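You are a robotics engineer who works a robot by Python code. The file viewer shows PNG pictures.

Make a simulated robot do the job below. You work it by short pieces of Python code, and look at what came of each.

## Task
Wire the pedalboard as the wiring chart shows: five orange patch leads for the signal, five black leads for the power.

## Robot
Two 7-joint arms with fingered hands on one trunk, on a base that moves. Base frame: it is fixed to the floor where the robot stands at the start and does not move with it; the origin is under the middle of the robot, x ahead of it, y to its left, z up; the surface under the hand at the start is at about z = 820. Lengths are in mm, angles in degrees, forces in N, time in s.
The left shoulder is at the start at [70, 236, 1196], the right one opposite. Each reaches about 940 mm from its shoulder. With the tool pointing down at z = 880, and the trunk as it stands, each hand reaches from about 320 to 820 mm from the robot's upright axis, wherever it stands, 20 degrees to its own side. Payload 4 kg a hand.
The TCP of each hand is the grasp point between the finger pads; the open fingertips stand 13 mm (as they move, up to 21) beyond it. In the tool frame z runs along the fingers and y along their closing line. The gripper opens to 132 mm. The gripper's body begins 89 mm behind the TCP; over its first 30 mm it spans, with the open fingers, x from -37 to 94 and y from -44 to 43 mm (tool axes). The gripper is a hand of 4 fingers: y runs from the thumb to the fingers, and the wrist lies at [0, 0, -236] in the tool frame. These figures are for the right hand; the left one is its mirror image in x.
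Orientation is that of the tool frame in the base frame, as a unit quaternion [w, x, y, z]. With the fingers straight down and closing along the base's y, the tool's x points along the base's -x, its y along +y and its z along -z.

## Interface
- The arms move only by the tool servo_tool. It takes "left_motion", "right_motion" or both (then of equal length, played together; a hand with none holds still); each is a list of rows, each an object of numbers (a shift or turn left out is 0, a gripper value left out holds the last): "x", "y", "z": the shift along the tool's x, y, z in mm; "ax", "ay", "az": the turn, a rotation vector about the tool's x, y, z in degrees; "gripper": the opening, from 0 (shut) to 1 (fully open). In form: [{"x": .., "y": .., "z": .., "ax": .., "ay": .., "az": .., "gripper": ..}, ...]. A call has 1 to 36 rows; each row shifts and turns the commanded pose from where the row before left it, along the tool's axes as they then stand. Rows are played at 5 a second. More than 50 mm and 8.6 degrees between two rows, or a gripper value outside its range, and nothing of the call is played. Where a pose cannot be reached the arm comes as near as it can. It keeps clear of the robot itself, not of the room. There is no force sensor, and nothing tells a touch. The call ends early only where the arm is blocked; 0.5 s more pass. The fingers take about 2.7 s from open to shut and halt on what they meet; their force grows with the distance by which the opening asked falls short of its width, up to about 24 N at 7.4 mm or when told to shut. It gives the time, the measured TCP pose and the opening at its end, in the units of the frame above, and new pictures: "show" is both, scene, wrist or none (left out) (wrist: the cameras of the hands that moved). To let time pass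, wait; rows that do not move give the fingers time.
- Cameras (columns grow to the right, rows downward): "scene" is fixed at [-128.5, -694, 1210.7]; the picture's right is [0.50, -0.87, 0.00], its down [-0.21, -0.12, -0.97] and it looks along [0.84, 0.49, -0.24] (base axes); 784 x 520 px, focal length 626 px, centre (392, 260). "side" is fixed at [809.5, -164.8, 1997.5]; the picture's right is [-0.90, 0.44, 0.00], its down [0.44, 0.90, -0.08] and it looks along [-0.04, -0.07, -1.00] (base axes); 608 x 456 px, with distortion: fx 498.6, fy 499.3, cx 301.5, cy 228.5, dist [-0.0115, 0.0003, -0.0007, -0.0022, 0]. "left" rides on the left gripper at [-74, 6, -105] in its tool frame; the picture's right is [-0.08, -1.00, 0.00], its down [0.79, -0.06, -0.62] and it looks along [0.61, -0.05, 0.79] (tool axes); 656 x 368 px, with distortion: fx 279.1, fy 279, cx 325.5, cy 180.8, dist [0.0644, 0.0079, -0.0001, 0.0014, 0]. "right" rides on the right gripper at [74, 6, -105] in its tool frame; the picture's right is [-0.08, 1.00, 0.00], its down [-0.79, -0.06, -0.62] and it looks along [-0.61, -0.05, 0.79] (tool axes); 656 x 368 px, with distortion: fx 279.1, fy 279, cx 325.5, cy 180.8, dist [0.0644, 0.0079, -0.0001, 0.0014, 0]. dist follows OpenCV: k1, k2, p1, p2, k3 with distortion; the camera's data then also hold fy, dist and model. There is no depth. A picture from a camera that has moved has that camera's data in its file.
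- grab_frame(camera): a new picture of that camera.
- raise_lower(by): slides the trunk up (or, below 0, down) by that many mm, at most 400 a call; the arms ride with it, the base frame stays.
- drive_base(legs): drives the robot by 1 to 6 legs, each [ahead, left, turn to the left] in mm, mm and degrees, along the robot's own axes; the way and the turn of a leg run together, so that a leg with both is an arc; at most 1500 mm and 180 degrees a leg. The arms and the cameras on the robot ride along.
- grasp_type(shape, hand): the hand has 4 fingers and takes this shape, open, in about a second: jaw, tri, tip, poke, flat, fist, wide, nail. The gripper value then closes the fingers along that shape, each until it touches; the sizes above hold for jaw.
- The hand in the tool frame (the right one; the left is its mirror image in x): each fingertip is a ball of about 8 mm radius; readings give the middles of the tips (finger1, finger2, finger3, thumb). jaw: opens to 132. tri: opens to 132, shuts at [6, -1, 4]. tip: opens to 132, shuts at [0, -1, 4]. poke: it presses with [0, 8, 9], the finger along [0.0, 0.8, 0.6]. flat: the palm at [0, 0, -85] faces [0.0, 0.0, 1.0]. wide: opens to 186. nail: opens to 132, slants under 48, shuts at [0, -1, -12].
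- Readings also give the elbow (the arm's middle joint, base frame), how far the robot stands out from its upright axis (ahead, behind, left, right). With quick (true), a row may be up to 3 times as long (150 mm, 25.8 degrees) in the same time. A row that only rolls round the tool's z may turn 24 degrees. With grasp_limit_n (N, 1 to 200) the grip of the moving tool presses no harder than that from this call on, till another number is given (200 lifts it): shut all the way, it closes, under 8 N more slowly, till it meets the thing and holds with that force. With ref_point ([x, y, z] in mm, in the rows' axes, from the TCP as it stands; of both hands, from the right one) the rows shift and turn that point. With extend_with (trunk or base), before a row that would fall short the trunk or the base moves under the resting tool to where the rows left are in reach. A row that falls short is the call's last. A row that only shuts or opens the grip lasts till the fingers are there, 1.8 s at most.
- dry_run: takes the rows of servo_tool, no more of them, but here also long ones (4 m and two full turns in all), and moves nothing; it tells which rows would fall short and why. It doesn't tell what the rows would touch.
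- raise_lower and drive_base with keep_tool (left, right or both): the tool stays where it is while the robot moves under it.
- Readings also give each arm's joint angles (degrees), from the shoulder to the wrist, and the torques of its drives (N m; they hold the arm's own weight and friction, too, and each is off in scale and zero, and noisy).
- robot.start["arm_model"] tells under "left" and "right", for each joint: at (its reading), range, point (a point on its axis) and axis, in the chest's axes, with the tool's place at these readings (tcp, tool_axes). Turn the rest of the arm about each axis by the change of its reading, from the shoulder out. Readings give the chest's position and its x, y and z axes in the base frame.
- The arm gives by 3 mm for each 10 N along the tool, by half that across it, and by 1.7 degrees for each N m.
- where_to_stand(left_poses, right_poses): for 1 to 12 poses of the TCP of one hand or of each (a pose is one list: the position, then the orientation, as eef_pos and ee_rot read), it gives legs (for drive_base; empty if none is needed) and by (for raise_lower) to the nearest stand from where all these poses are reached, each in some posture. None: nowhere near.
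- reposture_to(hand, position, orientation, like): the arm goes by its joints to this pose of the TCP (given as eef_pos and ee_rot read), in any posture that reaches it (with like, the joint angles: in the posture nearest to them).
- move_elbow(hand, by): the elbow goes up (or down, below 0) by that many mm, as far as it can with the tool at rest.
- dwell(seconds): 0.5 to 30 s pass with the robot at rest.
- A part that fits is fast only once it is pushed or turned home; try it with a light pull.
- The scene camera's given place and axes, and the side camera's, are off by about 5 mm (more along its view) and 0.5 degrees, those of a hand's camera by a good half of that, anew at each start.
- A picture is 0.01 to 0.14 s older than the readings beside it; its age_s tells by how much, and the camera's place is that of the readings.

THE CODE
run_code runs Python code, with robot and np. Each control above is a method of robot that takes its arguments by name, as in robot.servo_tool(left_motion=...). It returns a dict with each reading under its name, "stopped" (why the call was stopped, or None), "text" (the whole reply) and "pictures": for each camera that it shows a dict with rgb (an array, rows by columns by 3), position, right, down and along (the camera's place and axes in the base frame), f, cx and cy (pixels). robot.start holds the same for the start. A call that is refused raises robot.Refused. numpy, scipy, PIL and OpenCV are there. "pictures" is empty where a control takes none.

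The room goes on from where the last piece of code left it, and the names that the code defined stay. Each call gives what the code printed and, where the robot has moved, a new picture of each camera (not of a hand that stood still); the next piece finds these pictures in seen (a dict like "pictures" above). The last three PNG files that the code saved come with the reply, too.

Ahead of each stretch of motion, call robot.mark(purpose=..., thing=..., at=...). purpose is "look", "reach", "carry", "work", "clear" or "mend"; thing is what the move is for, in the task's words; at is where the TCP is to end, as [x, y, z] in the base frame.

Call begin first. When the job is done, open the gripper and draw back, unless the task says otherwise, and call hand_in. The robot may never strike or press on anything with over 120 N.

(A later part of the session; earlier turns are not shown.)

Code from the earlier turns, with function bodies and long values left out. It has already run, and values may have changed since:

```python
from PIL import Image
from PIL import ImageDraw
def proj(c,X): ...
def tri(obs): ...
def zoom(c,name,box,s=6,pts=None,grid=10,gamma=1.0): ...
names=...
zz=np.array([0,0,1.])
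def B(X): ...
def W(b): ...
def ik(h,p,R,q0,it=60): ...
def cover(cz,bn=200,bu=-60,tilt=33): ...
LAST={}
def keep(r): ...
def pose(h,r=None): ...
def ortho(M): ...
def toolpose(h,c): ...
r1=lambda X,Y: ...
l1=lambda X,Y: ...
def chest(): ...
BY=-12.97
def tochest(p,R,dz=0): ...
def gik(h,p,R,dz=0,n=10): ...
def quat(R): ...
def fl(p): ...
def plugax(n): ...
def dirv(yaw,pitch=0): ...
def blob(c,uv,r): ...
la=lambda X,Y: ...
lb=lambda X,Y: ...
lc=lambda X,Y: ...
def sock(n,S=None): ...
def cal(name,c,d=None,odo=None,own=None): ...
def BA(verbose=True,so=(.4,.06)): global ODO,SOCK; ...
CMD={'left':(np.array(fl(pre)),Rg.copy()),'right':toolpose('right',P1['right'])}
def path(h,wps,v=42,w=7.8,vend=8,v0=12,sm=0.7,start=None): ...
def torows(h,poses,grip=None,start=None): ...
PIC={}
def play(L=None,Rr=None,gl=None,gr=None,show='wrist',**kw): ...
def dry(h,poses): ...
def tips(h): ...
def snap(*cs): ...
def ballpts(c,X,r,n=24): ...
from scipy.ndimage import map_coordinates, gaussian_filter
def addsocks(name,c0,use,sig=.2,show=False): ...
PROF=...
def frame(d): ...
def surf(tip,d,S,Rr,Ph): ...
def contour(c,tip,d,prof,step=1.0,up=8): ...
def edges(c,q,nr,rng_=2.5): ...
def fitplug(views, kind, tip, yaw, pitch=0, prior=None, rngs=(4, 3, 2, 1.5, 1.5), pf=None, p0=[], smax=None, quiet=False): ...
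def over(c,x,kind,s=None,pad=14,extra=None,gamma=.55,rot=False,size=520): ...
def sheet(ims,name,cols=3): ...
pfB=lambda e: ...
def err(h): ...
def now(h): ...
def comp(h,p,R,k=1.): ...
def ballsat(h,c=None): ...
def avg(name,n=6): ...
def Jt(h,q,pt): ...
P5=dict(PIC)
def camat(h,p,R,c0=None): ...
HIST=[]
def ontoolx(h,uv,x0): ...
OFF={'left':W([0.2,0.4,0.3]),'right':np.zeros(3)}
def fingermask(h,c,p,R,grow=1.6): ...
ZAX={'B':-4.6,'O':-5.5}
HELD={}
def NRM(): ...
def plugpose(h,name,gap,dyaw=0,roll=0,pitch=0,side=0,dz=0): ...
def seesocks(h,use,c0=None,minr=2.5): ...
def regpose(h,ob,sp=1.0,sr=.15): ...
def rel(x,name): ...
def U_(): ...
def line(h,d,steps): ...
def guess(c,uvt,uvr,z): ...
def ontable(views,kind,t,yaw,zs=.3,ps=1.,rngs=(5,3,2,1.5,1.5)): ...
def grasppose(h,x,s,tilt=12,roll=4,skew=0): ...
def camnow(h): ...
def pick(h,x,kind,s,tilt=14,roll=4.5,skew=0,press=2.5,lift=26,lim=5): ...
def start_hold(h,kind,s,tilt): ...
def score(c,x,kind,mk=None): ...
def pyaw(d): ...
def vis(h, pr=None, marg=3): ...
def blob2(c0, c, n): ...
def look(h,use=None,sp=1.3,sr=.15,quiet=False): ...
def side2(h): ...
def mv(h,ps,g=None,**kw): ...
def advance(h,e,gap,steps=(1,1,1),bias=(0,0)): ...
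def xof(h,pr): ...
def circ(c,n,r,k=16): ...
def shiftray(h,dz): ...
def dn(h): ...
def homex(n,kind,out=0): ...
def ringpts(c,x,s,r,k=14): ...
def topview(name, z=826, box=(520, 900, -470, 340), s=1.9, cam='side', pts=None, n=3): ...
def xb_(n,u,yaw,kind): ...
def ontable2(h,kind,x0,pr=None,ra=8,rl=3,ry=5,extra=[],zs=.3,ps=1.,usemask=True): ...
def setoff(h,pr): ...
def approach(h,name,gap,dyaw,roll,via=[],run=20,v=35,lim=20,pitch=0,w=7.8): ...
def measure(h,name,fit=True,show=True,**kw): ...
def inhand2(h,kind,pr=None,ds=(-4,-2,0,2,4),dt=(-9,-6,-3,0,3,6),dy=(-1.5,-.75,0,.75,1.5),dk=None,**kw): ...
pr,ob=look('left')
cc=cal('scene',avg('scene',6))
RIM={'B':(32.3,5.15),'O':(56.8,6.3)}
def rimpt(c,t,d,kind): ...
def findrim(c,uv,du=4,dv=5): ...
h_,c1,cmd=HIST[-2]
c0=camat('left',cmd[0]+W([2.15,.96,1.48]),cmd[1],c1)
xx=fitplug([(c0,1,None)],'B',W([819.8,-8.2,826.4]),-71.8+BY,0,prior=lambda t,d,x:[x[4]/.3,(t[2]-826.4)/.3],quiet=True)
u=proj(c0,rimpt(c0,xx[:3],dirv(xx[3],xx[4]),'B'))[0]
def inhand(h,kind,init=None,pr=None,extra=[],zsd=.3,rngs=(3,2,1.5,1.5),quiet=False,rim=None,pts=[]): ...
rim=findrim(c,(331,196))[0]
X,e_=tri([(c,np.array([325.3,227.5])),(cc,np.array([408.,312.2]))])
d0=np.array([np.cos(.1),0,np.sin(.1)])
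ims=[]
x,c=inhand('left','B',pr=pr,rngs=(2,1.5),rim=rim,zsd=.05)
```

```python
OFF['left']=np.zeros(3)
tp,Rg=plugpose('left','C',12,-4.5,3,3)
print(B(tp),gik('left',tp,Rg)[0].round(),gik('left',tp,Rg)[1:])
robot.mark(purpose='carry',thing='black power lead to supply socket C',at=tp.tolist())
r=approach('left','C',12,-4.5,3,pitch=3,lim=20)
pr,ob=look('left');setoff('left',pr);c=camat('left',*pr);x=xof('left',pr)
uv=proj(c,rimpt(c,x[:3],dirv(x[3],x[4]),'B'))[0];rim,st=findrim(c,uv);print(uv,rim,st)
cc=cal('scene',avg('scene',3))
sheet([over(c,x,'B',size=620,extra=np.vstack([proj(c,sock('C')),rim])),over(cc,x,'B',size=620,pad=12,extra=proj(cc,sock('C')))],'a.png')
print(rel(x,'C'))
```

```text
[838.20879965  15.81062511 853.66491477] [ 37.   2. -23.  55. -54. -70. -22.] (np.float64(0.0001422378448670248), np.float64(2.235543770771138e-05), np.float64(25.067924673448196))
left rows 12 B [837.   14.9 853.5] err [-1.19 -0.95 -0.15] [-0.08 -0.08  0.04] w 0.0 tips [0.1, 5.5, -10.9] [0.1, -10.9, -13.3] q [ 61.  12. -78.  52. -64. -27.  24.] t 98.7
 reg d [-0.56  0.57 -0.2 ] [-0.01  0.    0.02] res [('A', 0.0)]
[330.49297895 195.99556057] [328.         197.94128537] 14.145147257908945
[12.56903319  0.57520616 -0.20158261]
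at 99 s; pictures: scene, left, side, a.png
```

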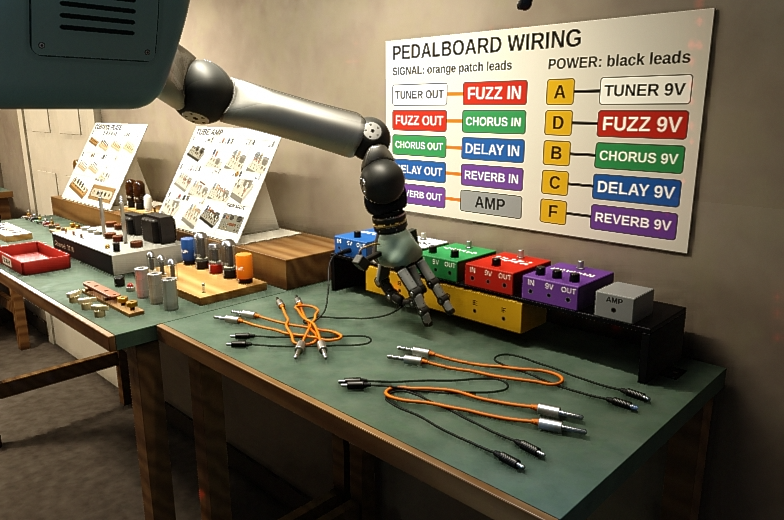

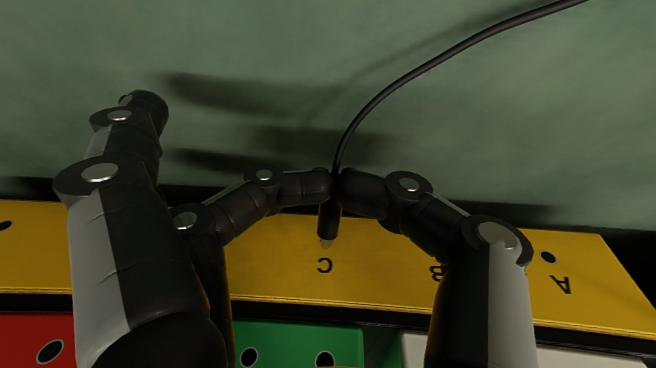

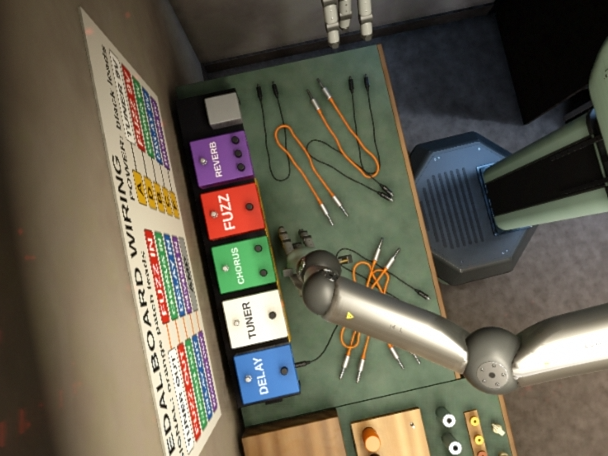

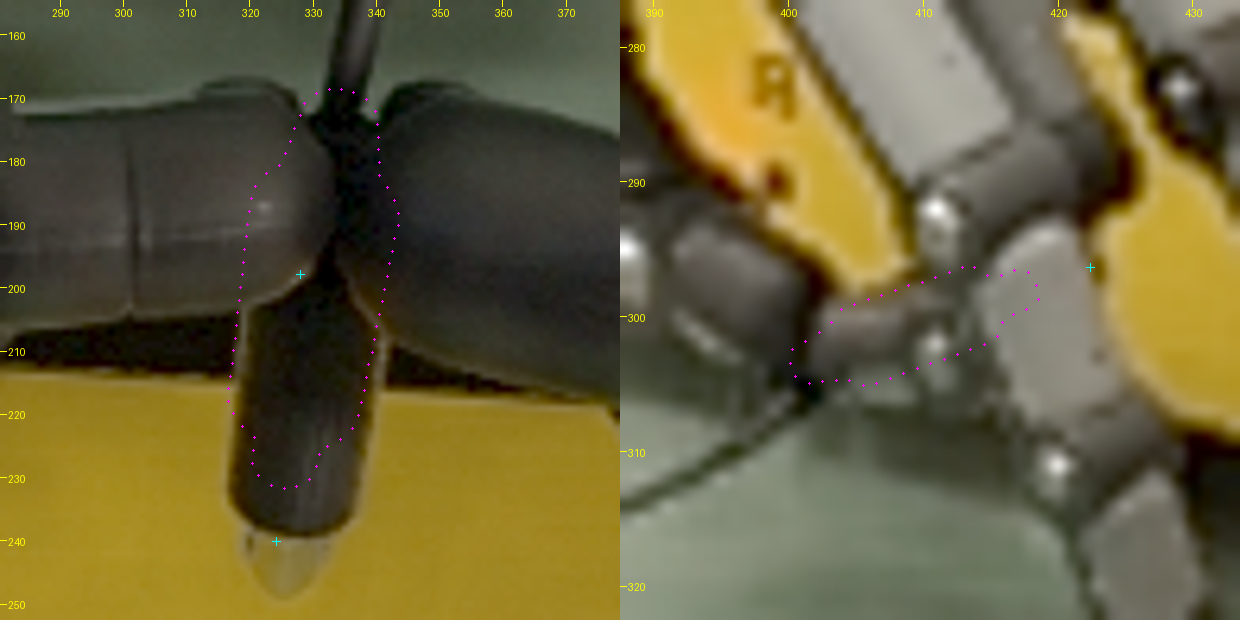

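```python
P_old=PIC['left'];snap('left');print(LAST['clock'])
H0=HELD['left']
pr,ob=look('left');c=camat('left',*pr)
ims=[zoom(P_old,None,[290,150,370,260],6,gamma=.4),zoom(avg('left',4),None,[290,150,370,260],6,gamma=.4),zoom(avg('scene',6),None,[380,275,440,335],10,gamma=.6)]
sheet(ims,'a.png')
print(LAST['left_gripper_width'],LAST['left_fingertips'],PROF['B'])
```

```text
98.7
 reg d [-0.04  0.03 -0.02] [-0.  0.  0.] res [('A', 0.0)]
0.0 [[-23.4, 77.7, 4.8], [0.1, 5.5, -10.9], [22.0, 88.8, -0.9], [0.1, -10.9, -13.3]] [(0, 2.2), (0.6, 2.75), (9, 2.75), (9, 4.8), (9.6, 5.4), (31.9, 5.4), (32.5, 4.8), (32.5, 4.0), (41.5, 2.6)]
at 99 s; pictures: a.png
```

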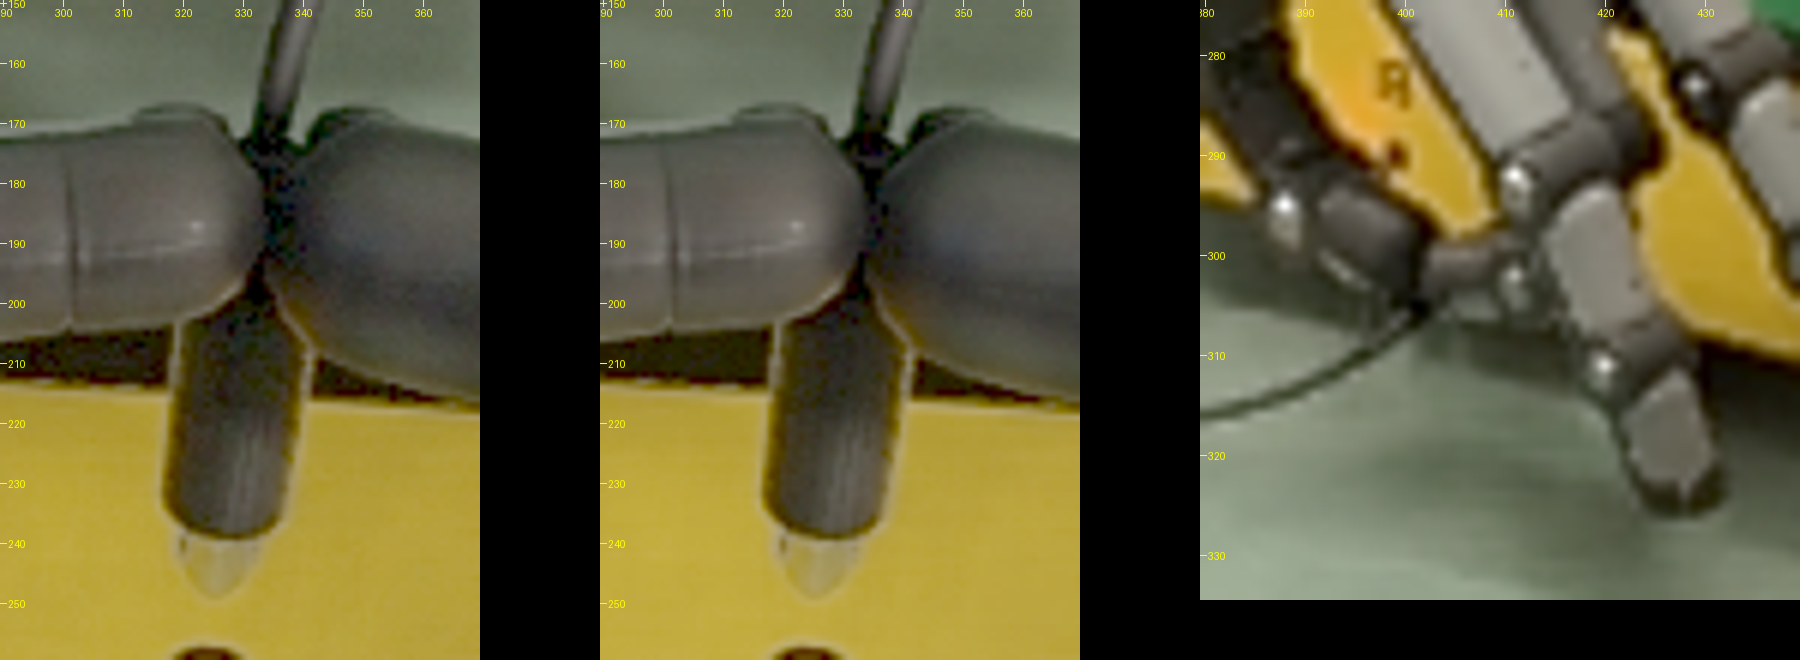

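```python
PIC['left']=avg('left',4);c=camat('left',*pr);c['rgb']=PIC['left']['rgb'];ims=[]
mk=fingermask('left',c,*pr)
for z in(-4,-6.5,-9,-12):
    ZAX['B']=z;HELD['left']=H0
    x,c=inhand2('left','B',pr,ds=(-2,0,2,4,6,8),dt=(-24,-20,-16,-12,-8,-4,0),zsd=.05)
    print(z,score(c,x,'B',mk),rel(x,'C').round(2),x[4])
    ims.append(over(c,x,'B',size=480,gamma=.4,pad=6))
cc=cal('scene',avg('scene',4))
ZAX['B']=-8.8
sheet(ims,'a.png',4)
```

```text
fit tip [879.2  16.  871. ] yaw -3.8 pitch 18.0 [] sd [1.3 0.4 0.9 0.6 1.6] [(96, 0.19)]
 in hand: tip [44.  -1.9 -9.9] s 44.4 axis [-2.1 -4. ] tilt -7.6 skew 0.3
-4 1354.8135590628567 [5.71 1.09 6.91] 18.045458680848025
fit tip [877.7  16.  871.5] yaw -3.7 pitch 16.0 [] sd [1.3 0.4 0.9 0.5 1.7] [(95, 0.2)]
 in hand: tip [ 42.6  -1.8 -10.7] s 42.8 axis [-1.9 -6.5] tilt -5.6 skew 0.1
-6.5 1395.360969899944 [7.24 1.14 7.44] 16.029740352276526
fit tip [876.4  16.1 871.9] yaw -3.9 pitch 13.5 [] sd [1.3 0.4 1.  0.5 1.7] [(94, 0.22)]
 in hand: tip [ 41.4  -1.7 -11.2] s 41.4 axis [-1.8 -9. ] tilt -3.1 skew 0.2
-9 1273.6896103634635 [8.55 1.14 7.77] 13.526709248714715
fit tip [880.6  15.8 869.6] yaw -3.8 pitch 5.7 [] sd [1.7 0.5 1.  0.5 1.5] [(92, 0.22)]
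 in hand: tip [45.1 -1.9 -8.3] s 45.3 axis [ -1.6 -12. ] tilt 4.7 skew -0.3
-12 1220.4983734231535 [4.34 0.97 5.5 ] 5.659008115881128
at 99 s; pictures: a.png
```

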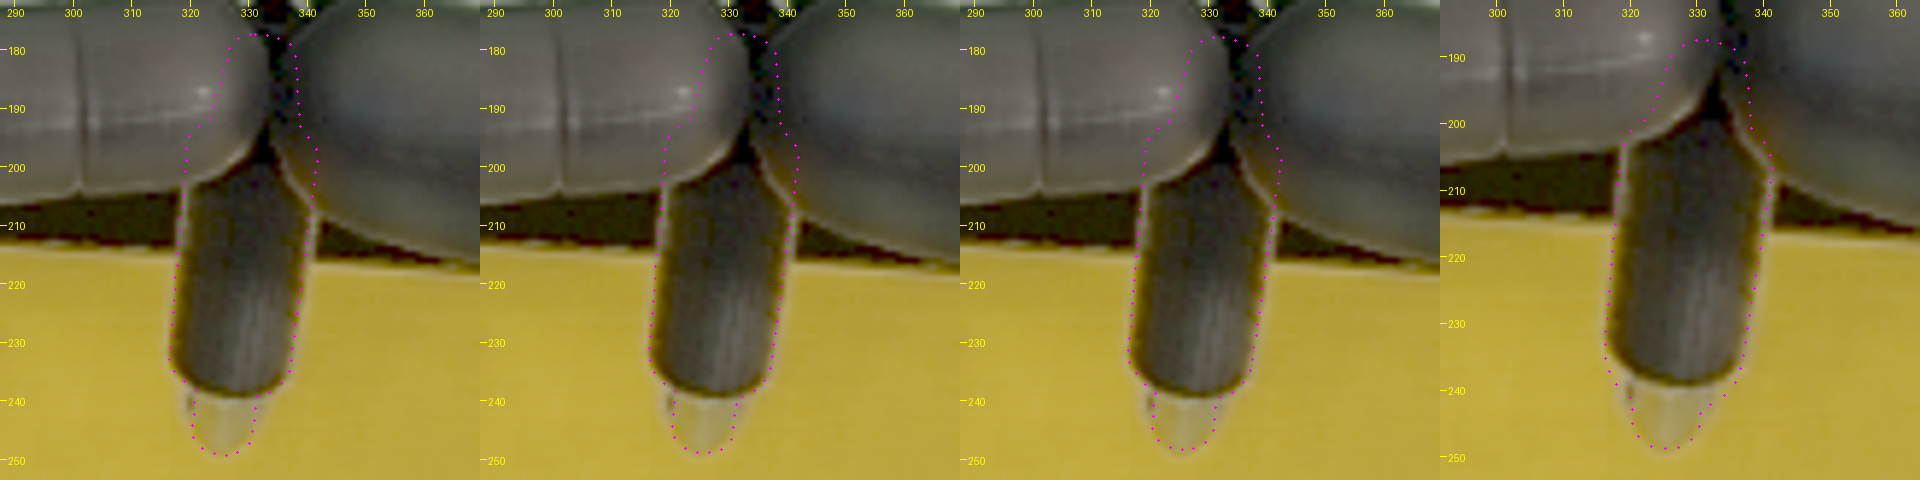

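```python
ZAX['B']=-5.3;HELD['left']=H0
x,c=inhand2('left','B',pr,ds=(-2,0,2,4,6,8),dt=(-24,-20,-16,-12),zsd=.05)
e=rel(x,'C');print(e,x[4])
ps=advance('left',e,4.5,steps=(0,0.3,1,1))
robot.mark(purpose='carry',thing='black power lead to supply socket C',at=ps[-1][0].tolist())
r=mv('left',ps)
pr,x,e,ims=measure('left','C',fit=False)
zoom(avg('left',3),'b.png',[180,140,600,368],3,gamma=.6,grid=20,pts=proj(camat('left',*pr),np.array([sock(n) for n in names])))
```

```text
fit tip [878.5  16.  871.3] yaw -3.7 pitch 17.0 [] sd [1.3 0.4 0.9 0.6 1.7] [(94, 0.2)]
 in hand: tip [ 43.3  -1.8 -10.3] s 43.6 axis [-2.  -5.3] tilt -6.6 skew 0.2
[6.45889277 1.12624807 7.22604395] 17.044544865704857
left rows 4 B [839.3  15.4 845.5] err [-0.88  0.76 -0.94] [ 0.1  -0.02 -0.06] w 0.0 tips [0.1, 5.5, -10.9] [0.1, -10.9, -13.3] q [ 61.  11. -79.  50. -62. -27.  23.] t 99.7
 reg d [-0.21  0.35  0.13] [ 0.   -0.    0.01] res [('A', 0.0)]
 gap,side,up [4.68 0.32 0.15] yaw -3.0 pitch 17.0 [23.67, -1.93, 8.21, 4.5, 0.36, -0.46, -0.13]
at 100 s; pictures: scene, left, side, a.png, b.png
```

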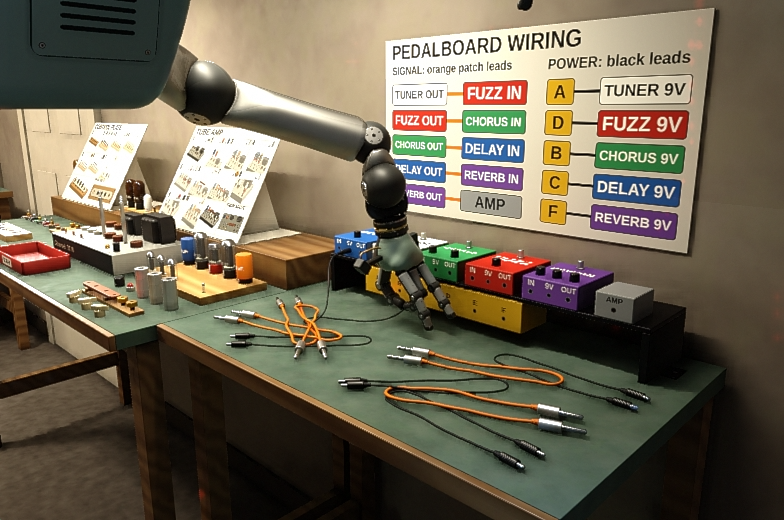

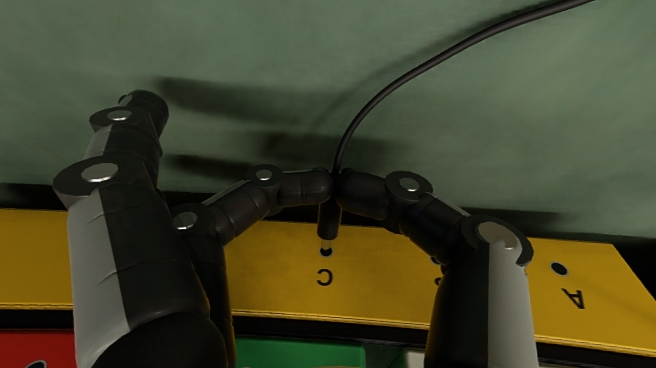

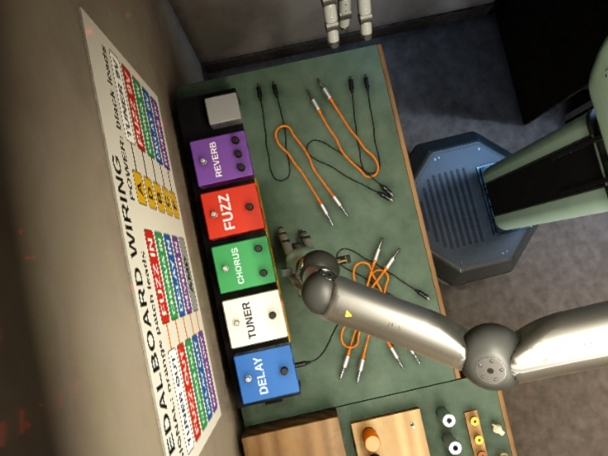

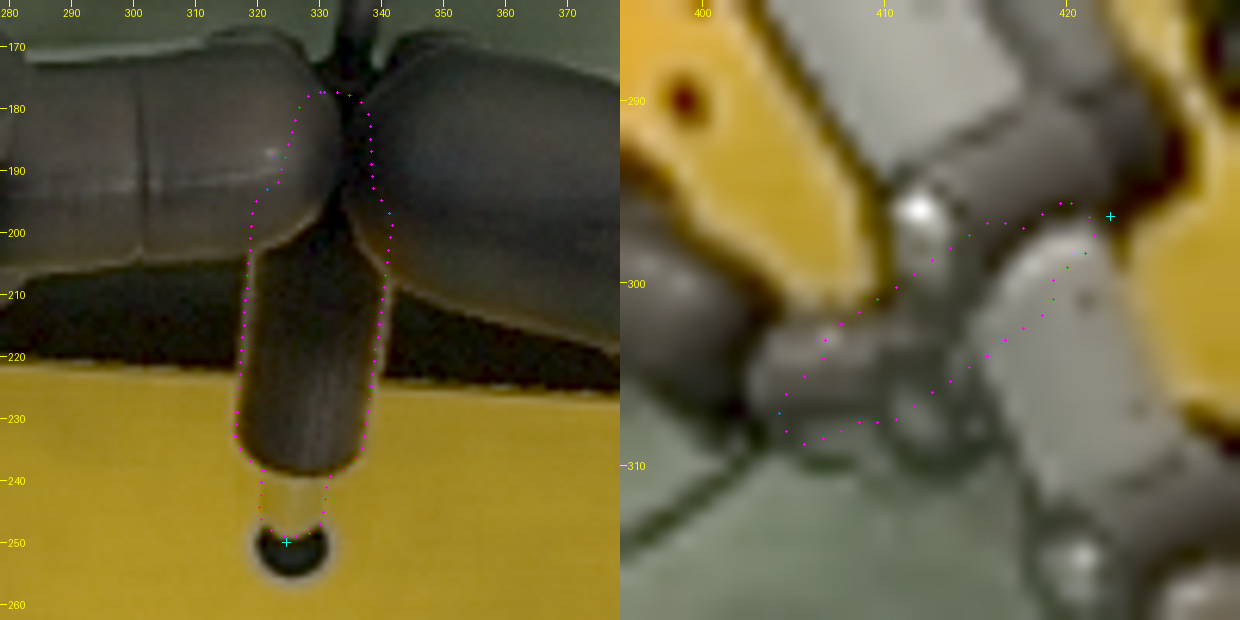

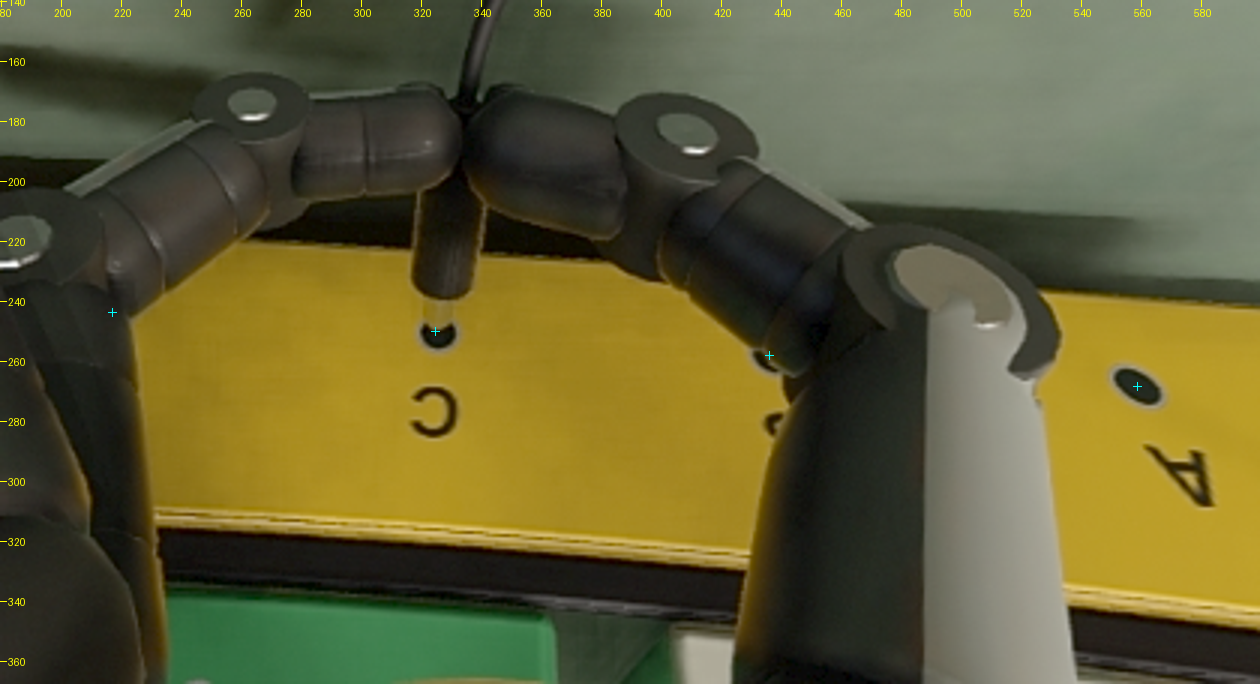

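```python
e[1]=0
ps=advance('left',e,-3,steps=(1,1,.8),bias=(0,0))
robot.mark(purpose='work',thing='black power lead into supply socket C',at=(ps[-1][0]+12*NRM()+10*zz).tolist())
r=mv('left',ps)
pr,x,e,ims=measure('left','C',fit=False,show=False)
sheet([ims[0],zoom(avg('left',3),None,[300,200,355,270],9,gamma=.6)],'a.png')
```

```text
left rows 3 B [849.   15.6 846. ] err [ 1.16  1.03 -0.27] [ 0.02 -0.09  0.03] w 0.0 tips [0.1, 5.5, -10.9] [0.1, -10.9, -13.3] q [ 62.  10. -79.  47. -62. -26.  21.] t 100.7
 reg d [ 0.68 -0.51  0.44] [ 0.01 -0.   -0.02] res [('A', 0.0)]
 gap,side,up [-3.69 -0.21  0.44] yaw -3.0 pitch 17.0 [23.24, -2.02, 7.86, 4.2, 0.47, -0.5, -0.08]
at 101 s; pictures: scene, left, side, a.png
```

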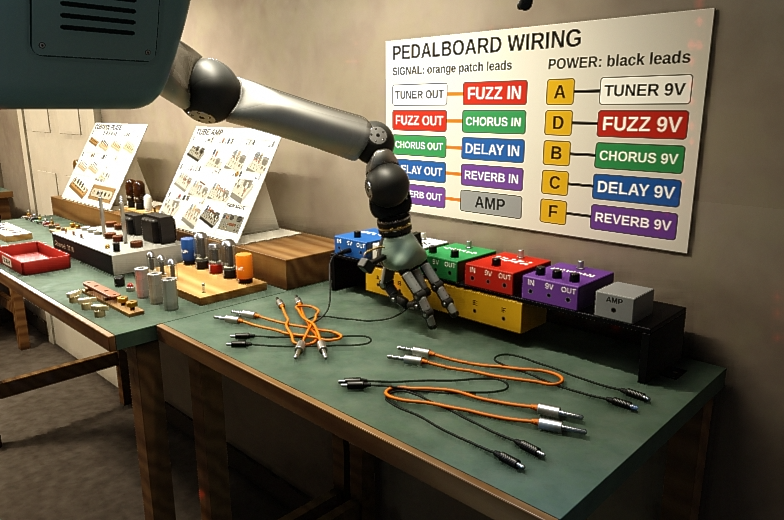

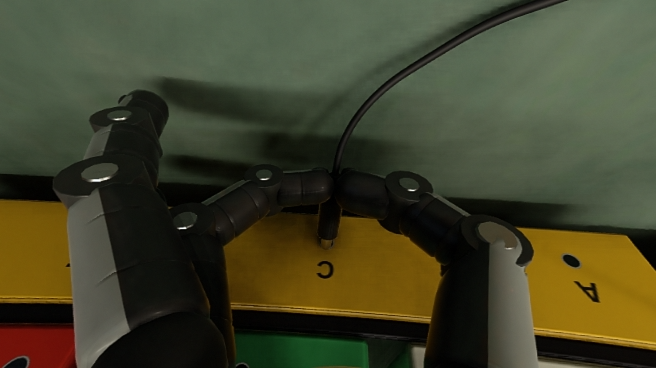

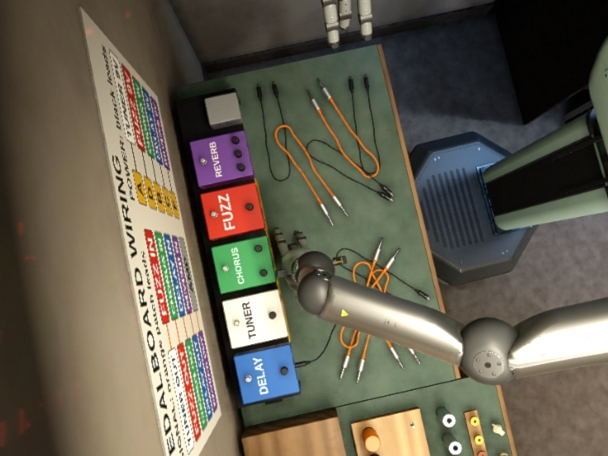

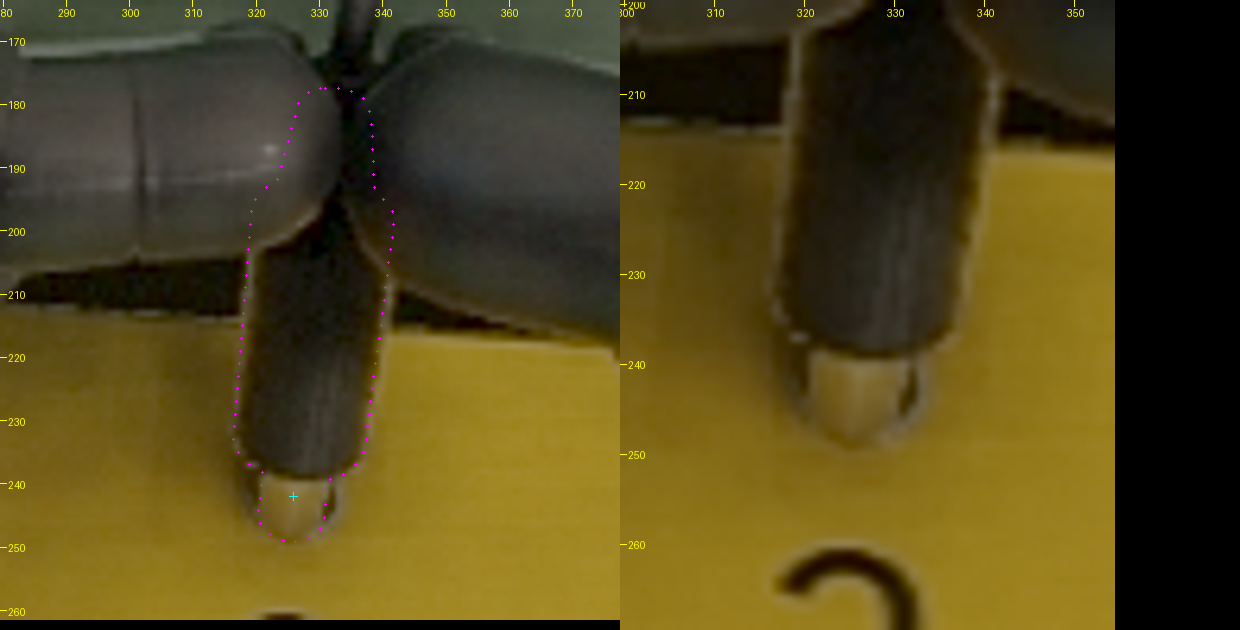

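```python
A=avg('left',10);c=camat('left',*pr)
ph=np.linspace(0,2*np.pi,24,endpoint=False)
rg=lambda c,n,r:proj(c,sock(n)+r*(np.outer(np.cos(ph),U_())+np.outer(np.sin(ph),zz)))
def zz_(rgb,box,s=22,pts=None,lo=None,hi=None):
    a=rgb[box[1]:box[3],box[0]:box[2]].astype(float);lo=a.min() if lo is None else lo;hi=a.max() if hi is None else hi
    im=Image.fromarray((255*np.clip((a-lo)/(hi-lo),0,1)**.8).astype(np.uint8)).resize((a.shape[1]*s,a.shape[0]*s),Image.BICUBIC);d=ImageDraw.Draw(im)
    for p in ([] if pts is None else pts):
        X=(p[0]-box[0]+.5)*s;Y=(p[1]-box[1]+.5)*s;d.ellipse([X-1.5,Y-1.5,X+1.5,Y+1.5],fill=(0,255,255))
    return im
sheet([zz_(A['rgb'],[312,230,340,258],pts=rg(c,'C',3.35)+[.7,.3]),zz_(HIST[-2][1]['rgb'],[312,230,340,258]),zz_(HIST[-3][1]['rgb'],[312,230,340,258])],'a.png')
```

```text
at 101 s; pictures: a.png
```

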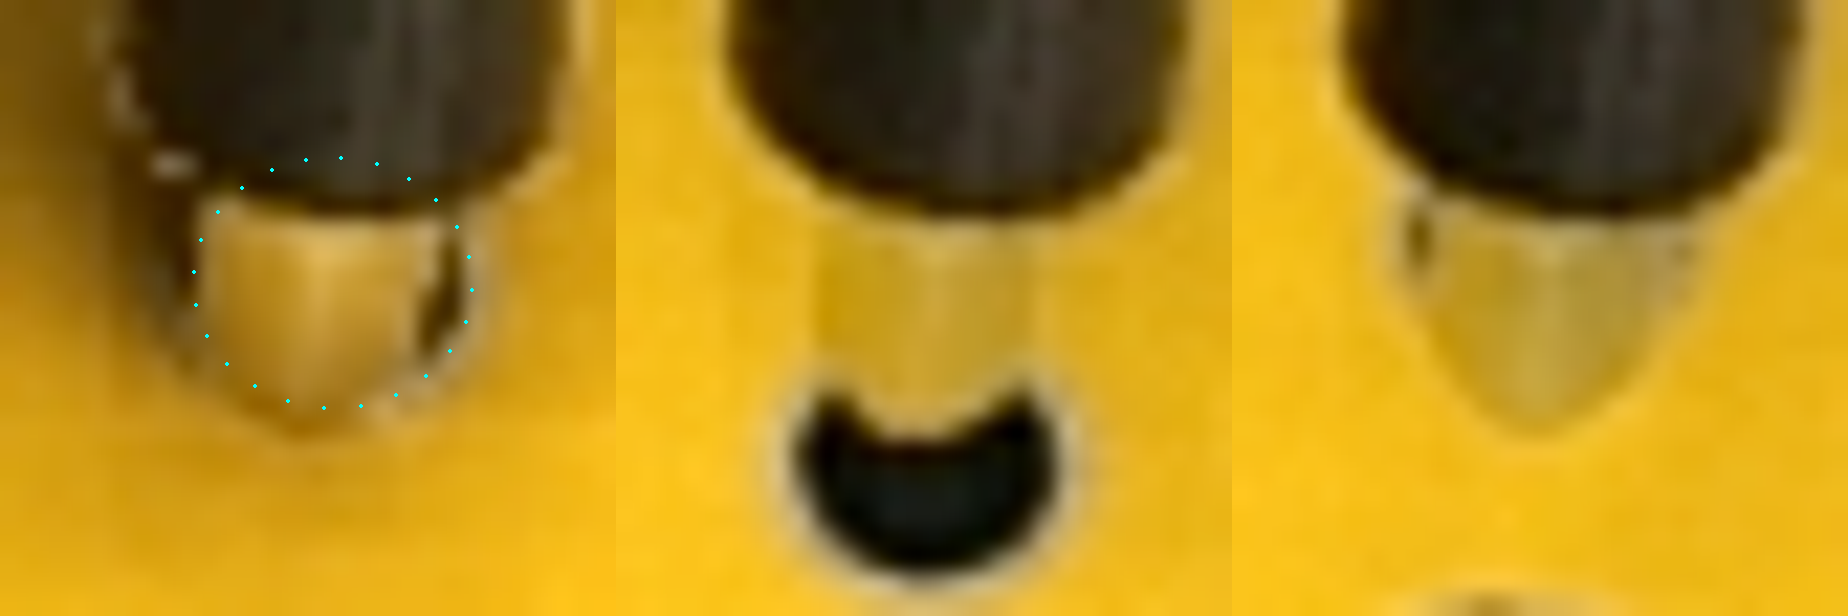

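```python
p,R=CMD['left']
ps=[(p-1.6*zz+.5*NRM(),R),(p-2*zz+3.2*NRM(),R)]
r=mv('left',ps)
pr,x,e,ims=measure('left','C',fit=False,show=False)
A=avg('left',6);c=camat('left',*pr)
sheet([ims[0],zz_(A['rgb'],[312,228,340,256],pts=rg(c,'C',3.35)+[.7,.3])],'a.png')
```

```text
left rows 2 B [850.9  15.5 843.4] err [-0.11  0.98 -0.86] [0.01 0.1  0.11] w 0.0 tips [0.5, 5.6, -9.7] [0.1, -10.9, -13.3] q [ 62.   9. -79.  45. -61. -25.  20.] t 101.6
 reg d [-0.73  0.25 -0.94] [-0.03  0.    0.02] res [('A', 0.0)]
 gap,side,up [-6.16  0.07 -2.5 ] yaw -2.9 pitch 17.0 [25.8, -1.97, 8.34, 4.53, 1.32, -0.65, -0.07]
at 102 s; pictures: scene, side, a.png
```

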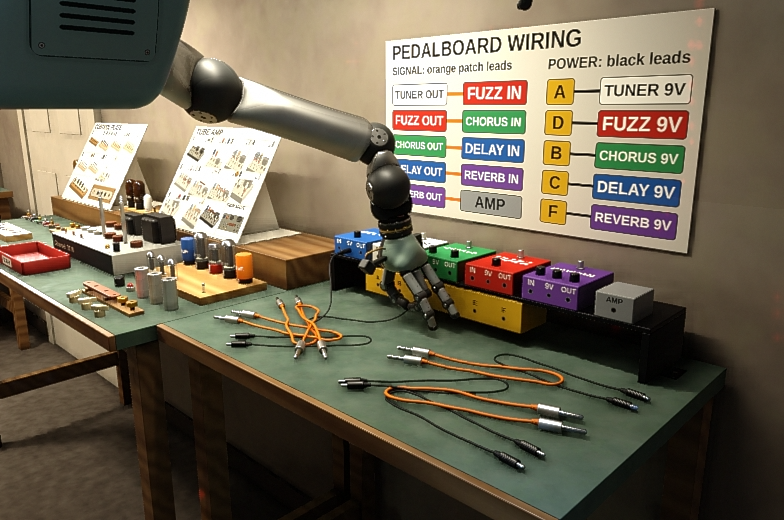

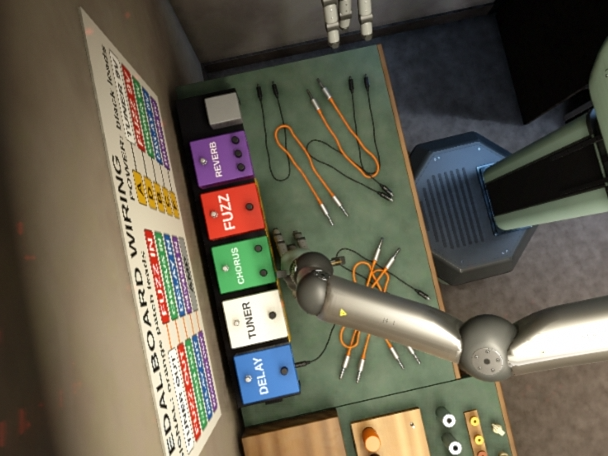

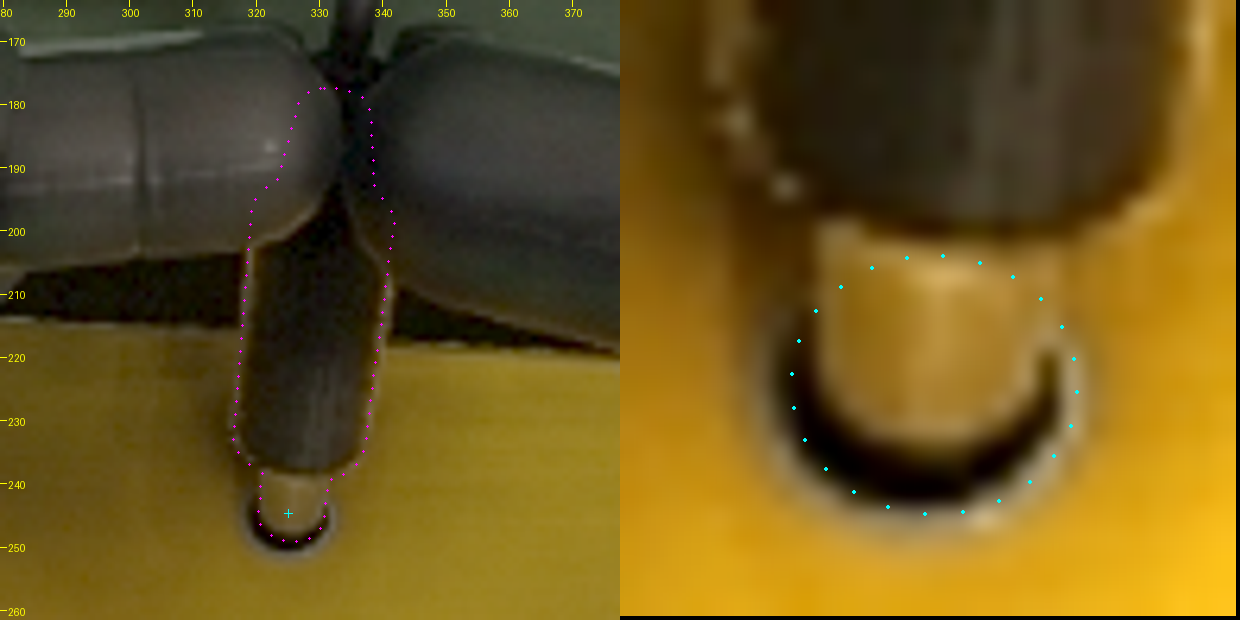

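```python
p,R=CMD['left']
ps=[(p+1.6*zz+1.2*NRM(),R),(p+3.5*zz+2*NRM(),R),(p+6*zz+2.3*NRM(),R)]
r=mv('left',ps)
def peek(h,name,box=None,n=5,half=40):
    pr,x,e,ims=measure(h,name,fit=False,show=False)
    A=avg(h,n);c=camat(h,*pr);u=np.round(proj(c,sock(name))[0]).astype(int)
    r0=3.35 if (len(name)==1 or name.endswith('9V')) else 3.95
    sheet([ims[0],zz_(A['rgb'],[u[0]-16,u[1]-20,u[0]+16,u[1]+12],s=19,pts=rg(c,name,r0)),ims[1]],'a.png')
    return pr,x,e
pr,x,e=peek('left','C')
```

```text
left rows 3 B [849.6  15.  848.1] err [-3.74  0.47 -2.23] [ 0.08  0.26 -0.09] w 0.0 tips [-0.3, 5.1, -10.9] [0.1, -10.9, -13.3] q [ 62.   9. -79.  45. -62. -25.  20.] t 102.6
 reg d [-1.8   0.76 -1.97] [-0.06  0.01  0.06] res [('A', 0.0)]
 gap,side,up [-6.65  0.84  1.53] yaw -2.9 pitch 17.0 [29.52, -2.45, 9.86, 4.14, 2.15, -0.95, -0.23]
at 103 s; pictures: scene, left, side, a.png
```

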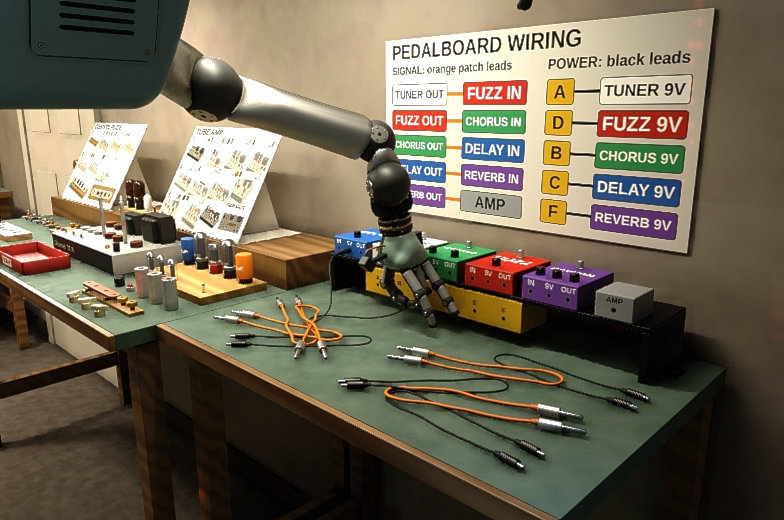

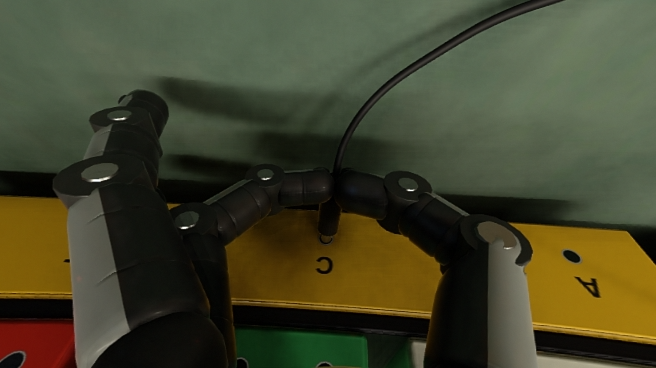

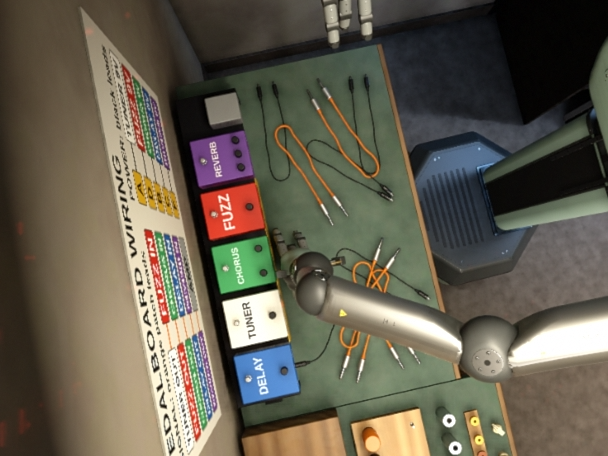

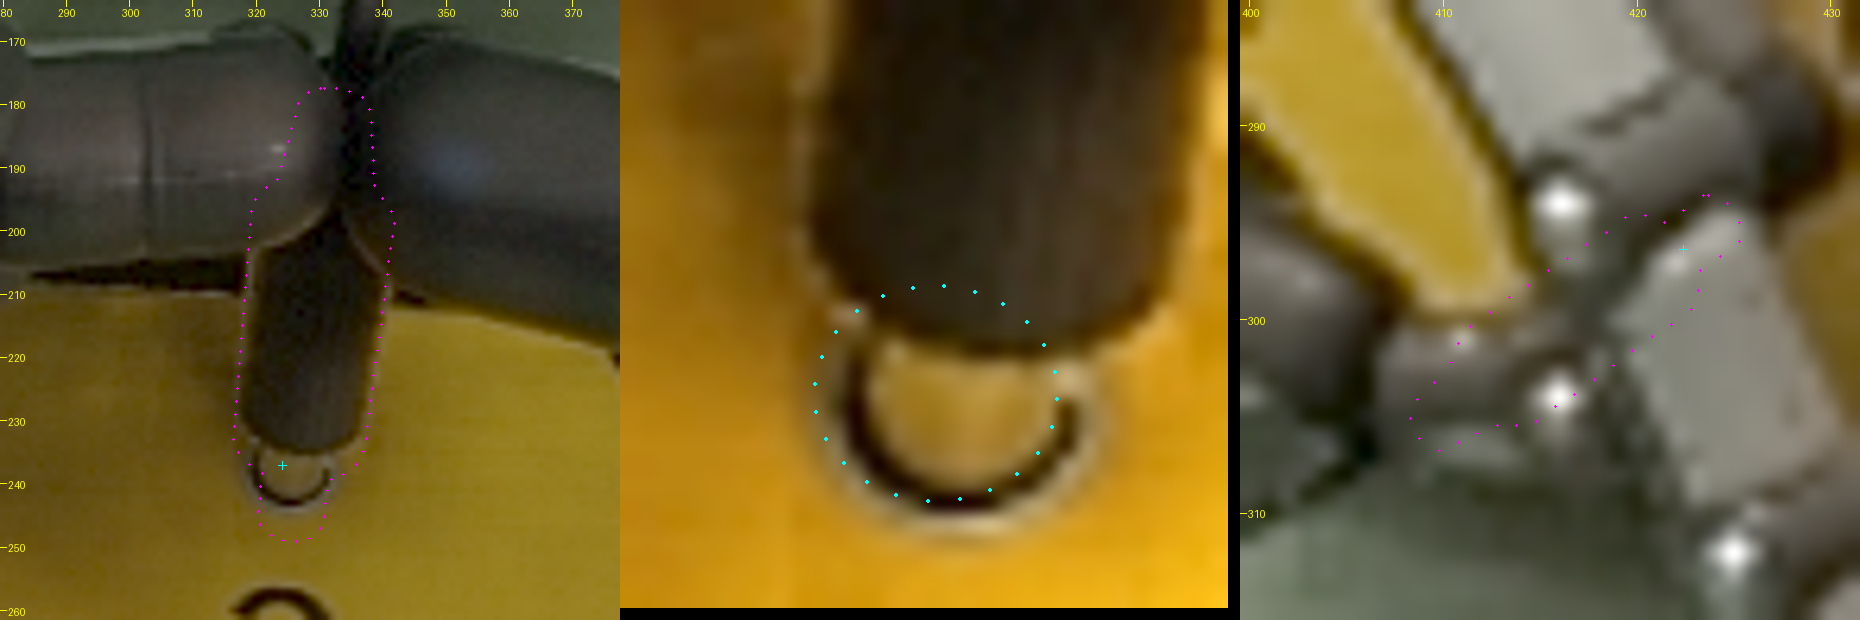

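```python
p,R=CMD['left']
ps=[(p+2.3*zz-.4*NRM(),R),(p+4.6*zz-.5*NRM(),R),(p+7*zz-.5*NRM(),R)]
r=mv('left',ps)
pr,x,e=peek('left','C')
print(B(pr[0]+pr[1]@[0,-2,-5.3]-sock('C')))
```

```text
left rows 3 B [850.1  14.7 853.7] err [-2.78  0.22 -3.61] [ 0.17  0.49 -0.06] w 0.0 tips [-0.3, 5.1, -10.9] [0.1, -10.9, -13.3] q [ 62.   9. -78.  46. -63. -25.  21.] t 103.5
 reg d [-0.48 -0.31 -1.22] [-0.03  0.01  0.01] res [('A', 0.0)]
 gap,side,up [-5.68  0.49  7.31] yaw -2.9 pitch 17.0 [30.39, -2.21, 10.69, 4.62, 2.21, -0.9, -0.2]
[-35.94227861   3.12649604  -5.47366538]
at 103 s; pictures: scene, left, side, a.png
```

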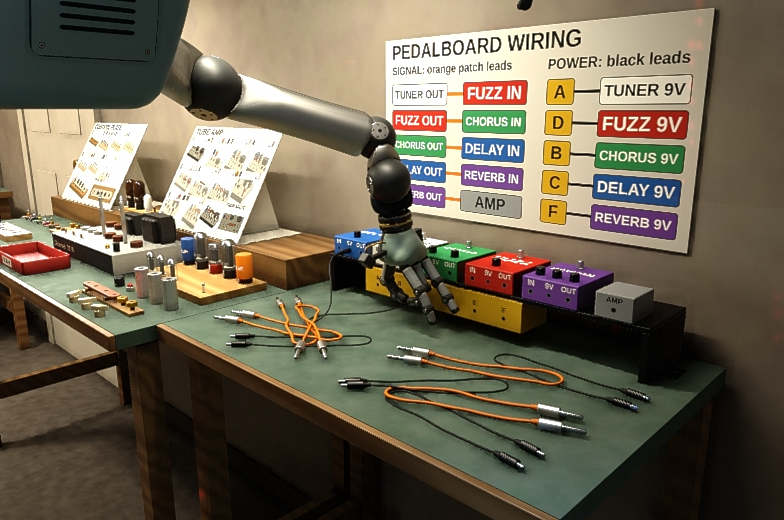

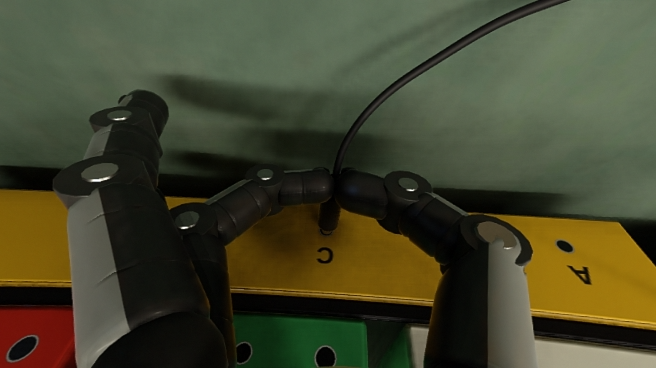

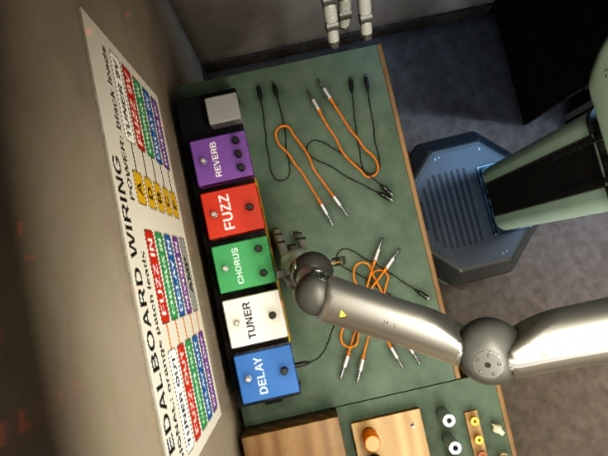

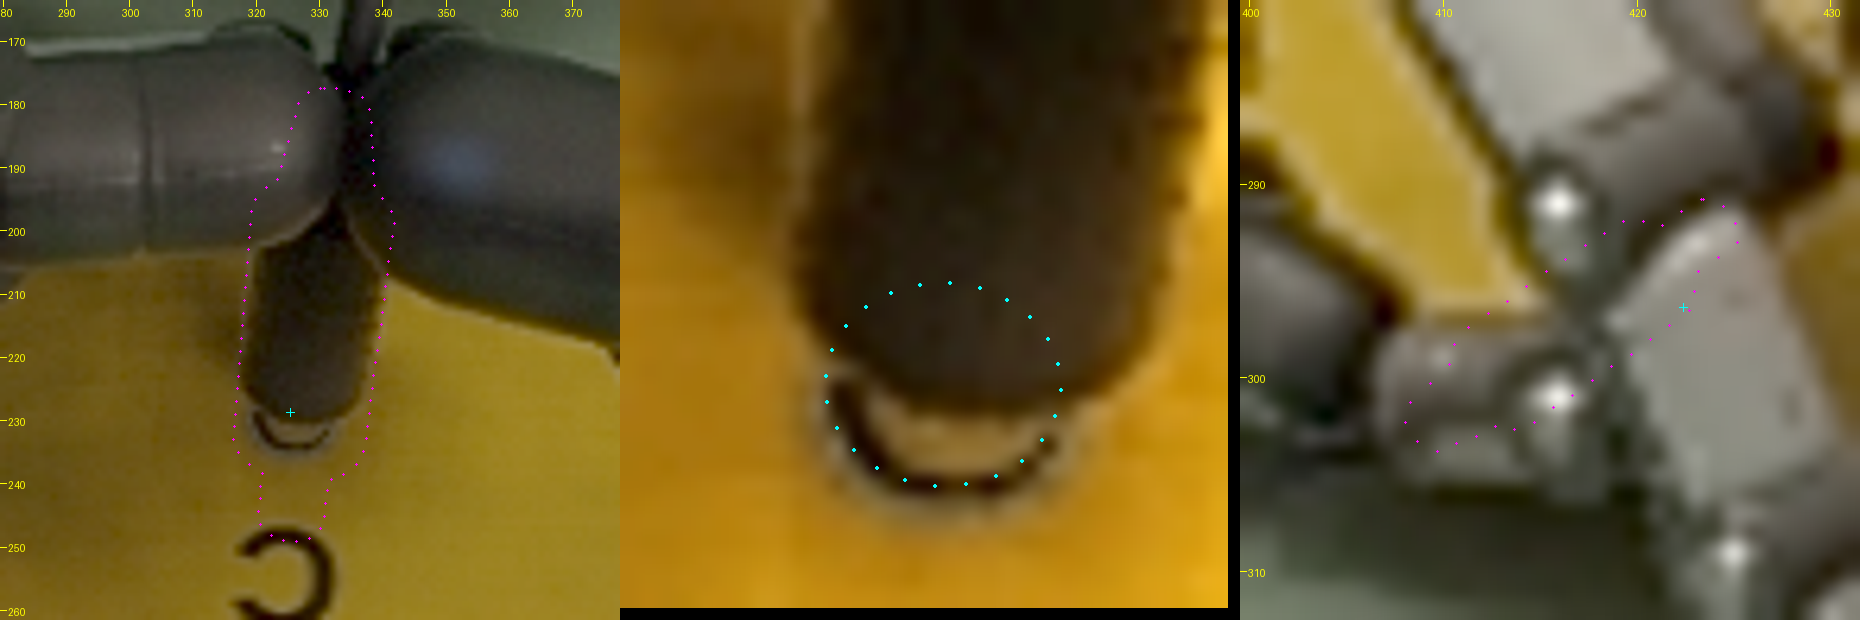

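```python
p,R=CMD['left']
ps=[(p+2.3*zz-.8*U_(),R),(p+4*zz-1.5*U_()+1*NRM(),R),(p+4.5*zz-1.8*U_()+3*NRM(),R)]
r=mv('left',ps)
pr,x,e=peek('left','C')
print(B(pr[0]+pr[1]@[0,-2,-5.3]-sock('C')),B(pr[0]+pr[1]@tips('left')[0]-sock('C')),B(pr[0]+pr[1]@tips('left')[2]-sock('C')))
```

```text
left rows 3 B [851.4  14.9 859.3] err [-4.37  2.3  -2.5 ] [0.27 0.54 0.04] w 0.0 tips [0.4, 5.4, -10.9] [0.2, -11.8, -12.3] q [ 63.   9. -78.  46. -64. -25.  21.] t 104.5
 reg d [-1.54  0.55  1.16] [ 0.19 -0.    0.04] res [('CHORUS_IN', 0.1), ('CHORUS_9V', 0.1), ('FUZZ_IN', 0.1), ('A', 0.1)]
 gap,side,up [-7.12 -0.84 12.98] yaw -3.0 pitch 17.0 [32.22, -2.01, 10.2, 3.88, 3.41, -1.28, -0.23]
[-34.51115247   1.81393473   0.19411311] [-61.83760141 -76.61663229  -9.98288768] [-19.14886479 -90.35223542   4.36510776]
at 104 s; pictures: scene, left, side, a.png
```

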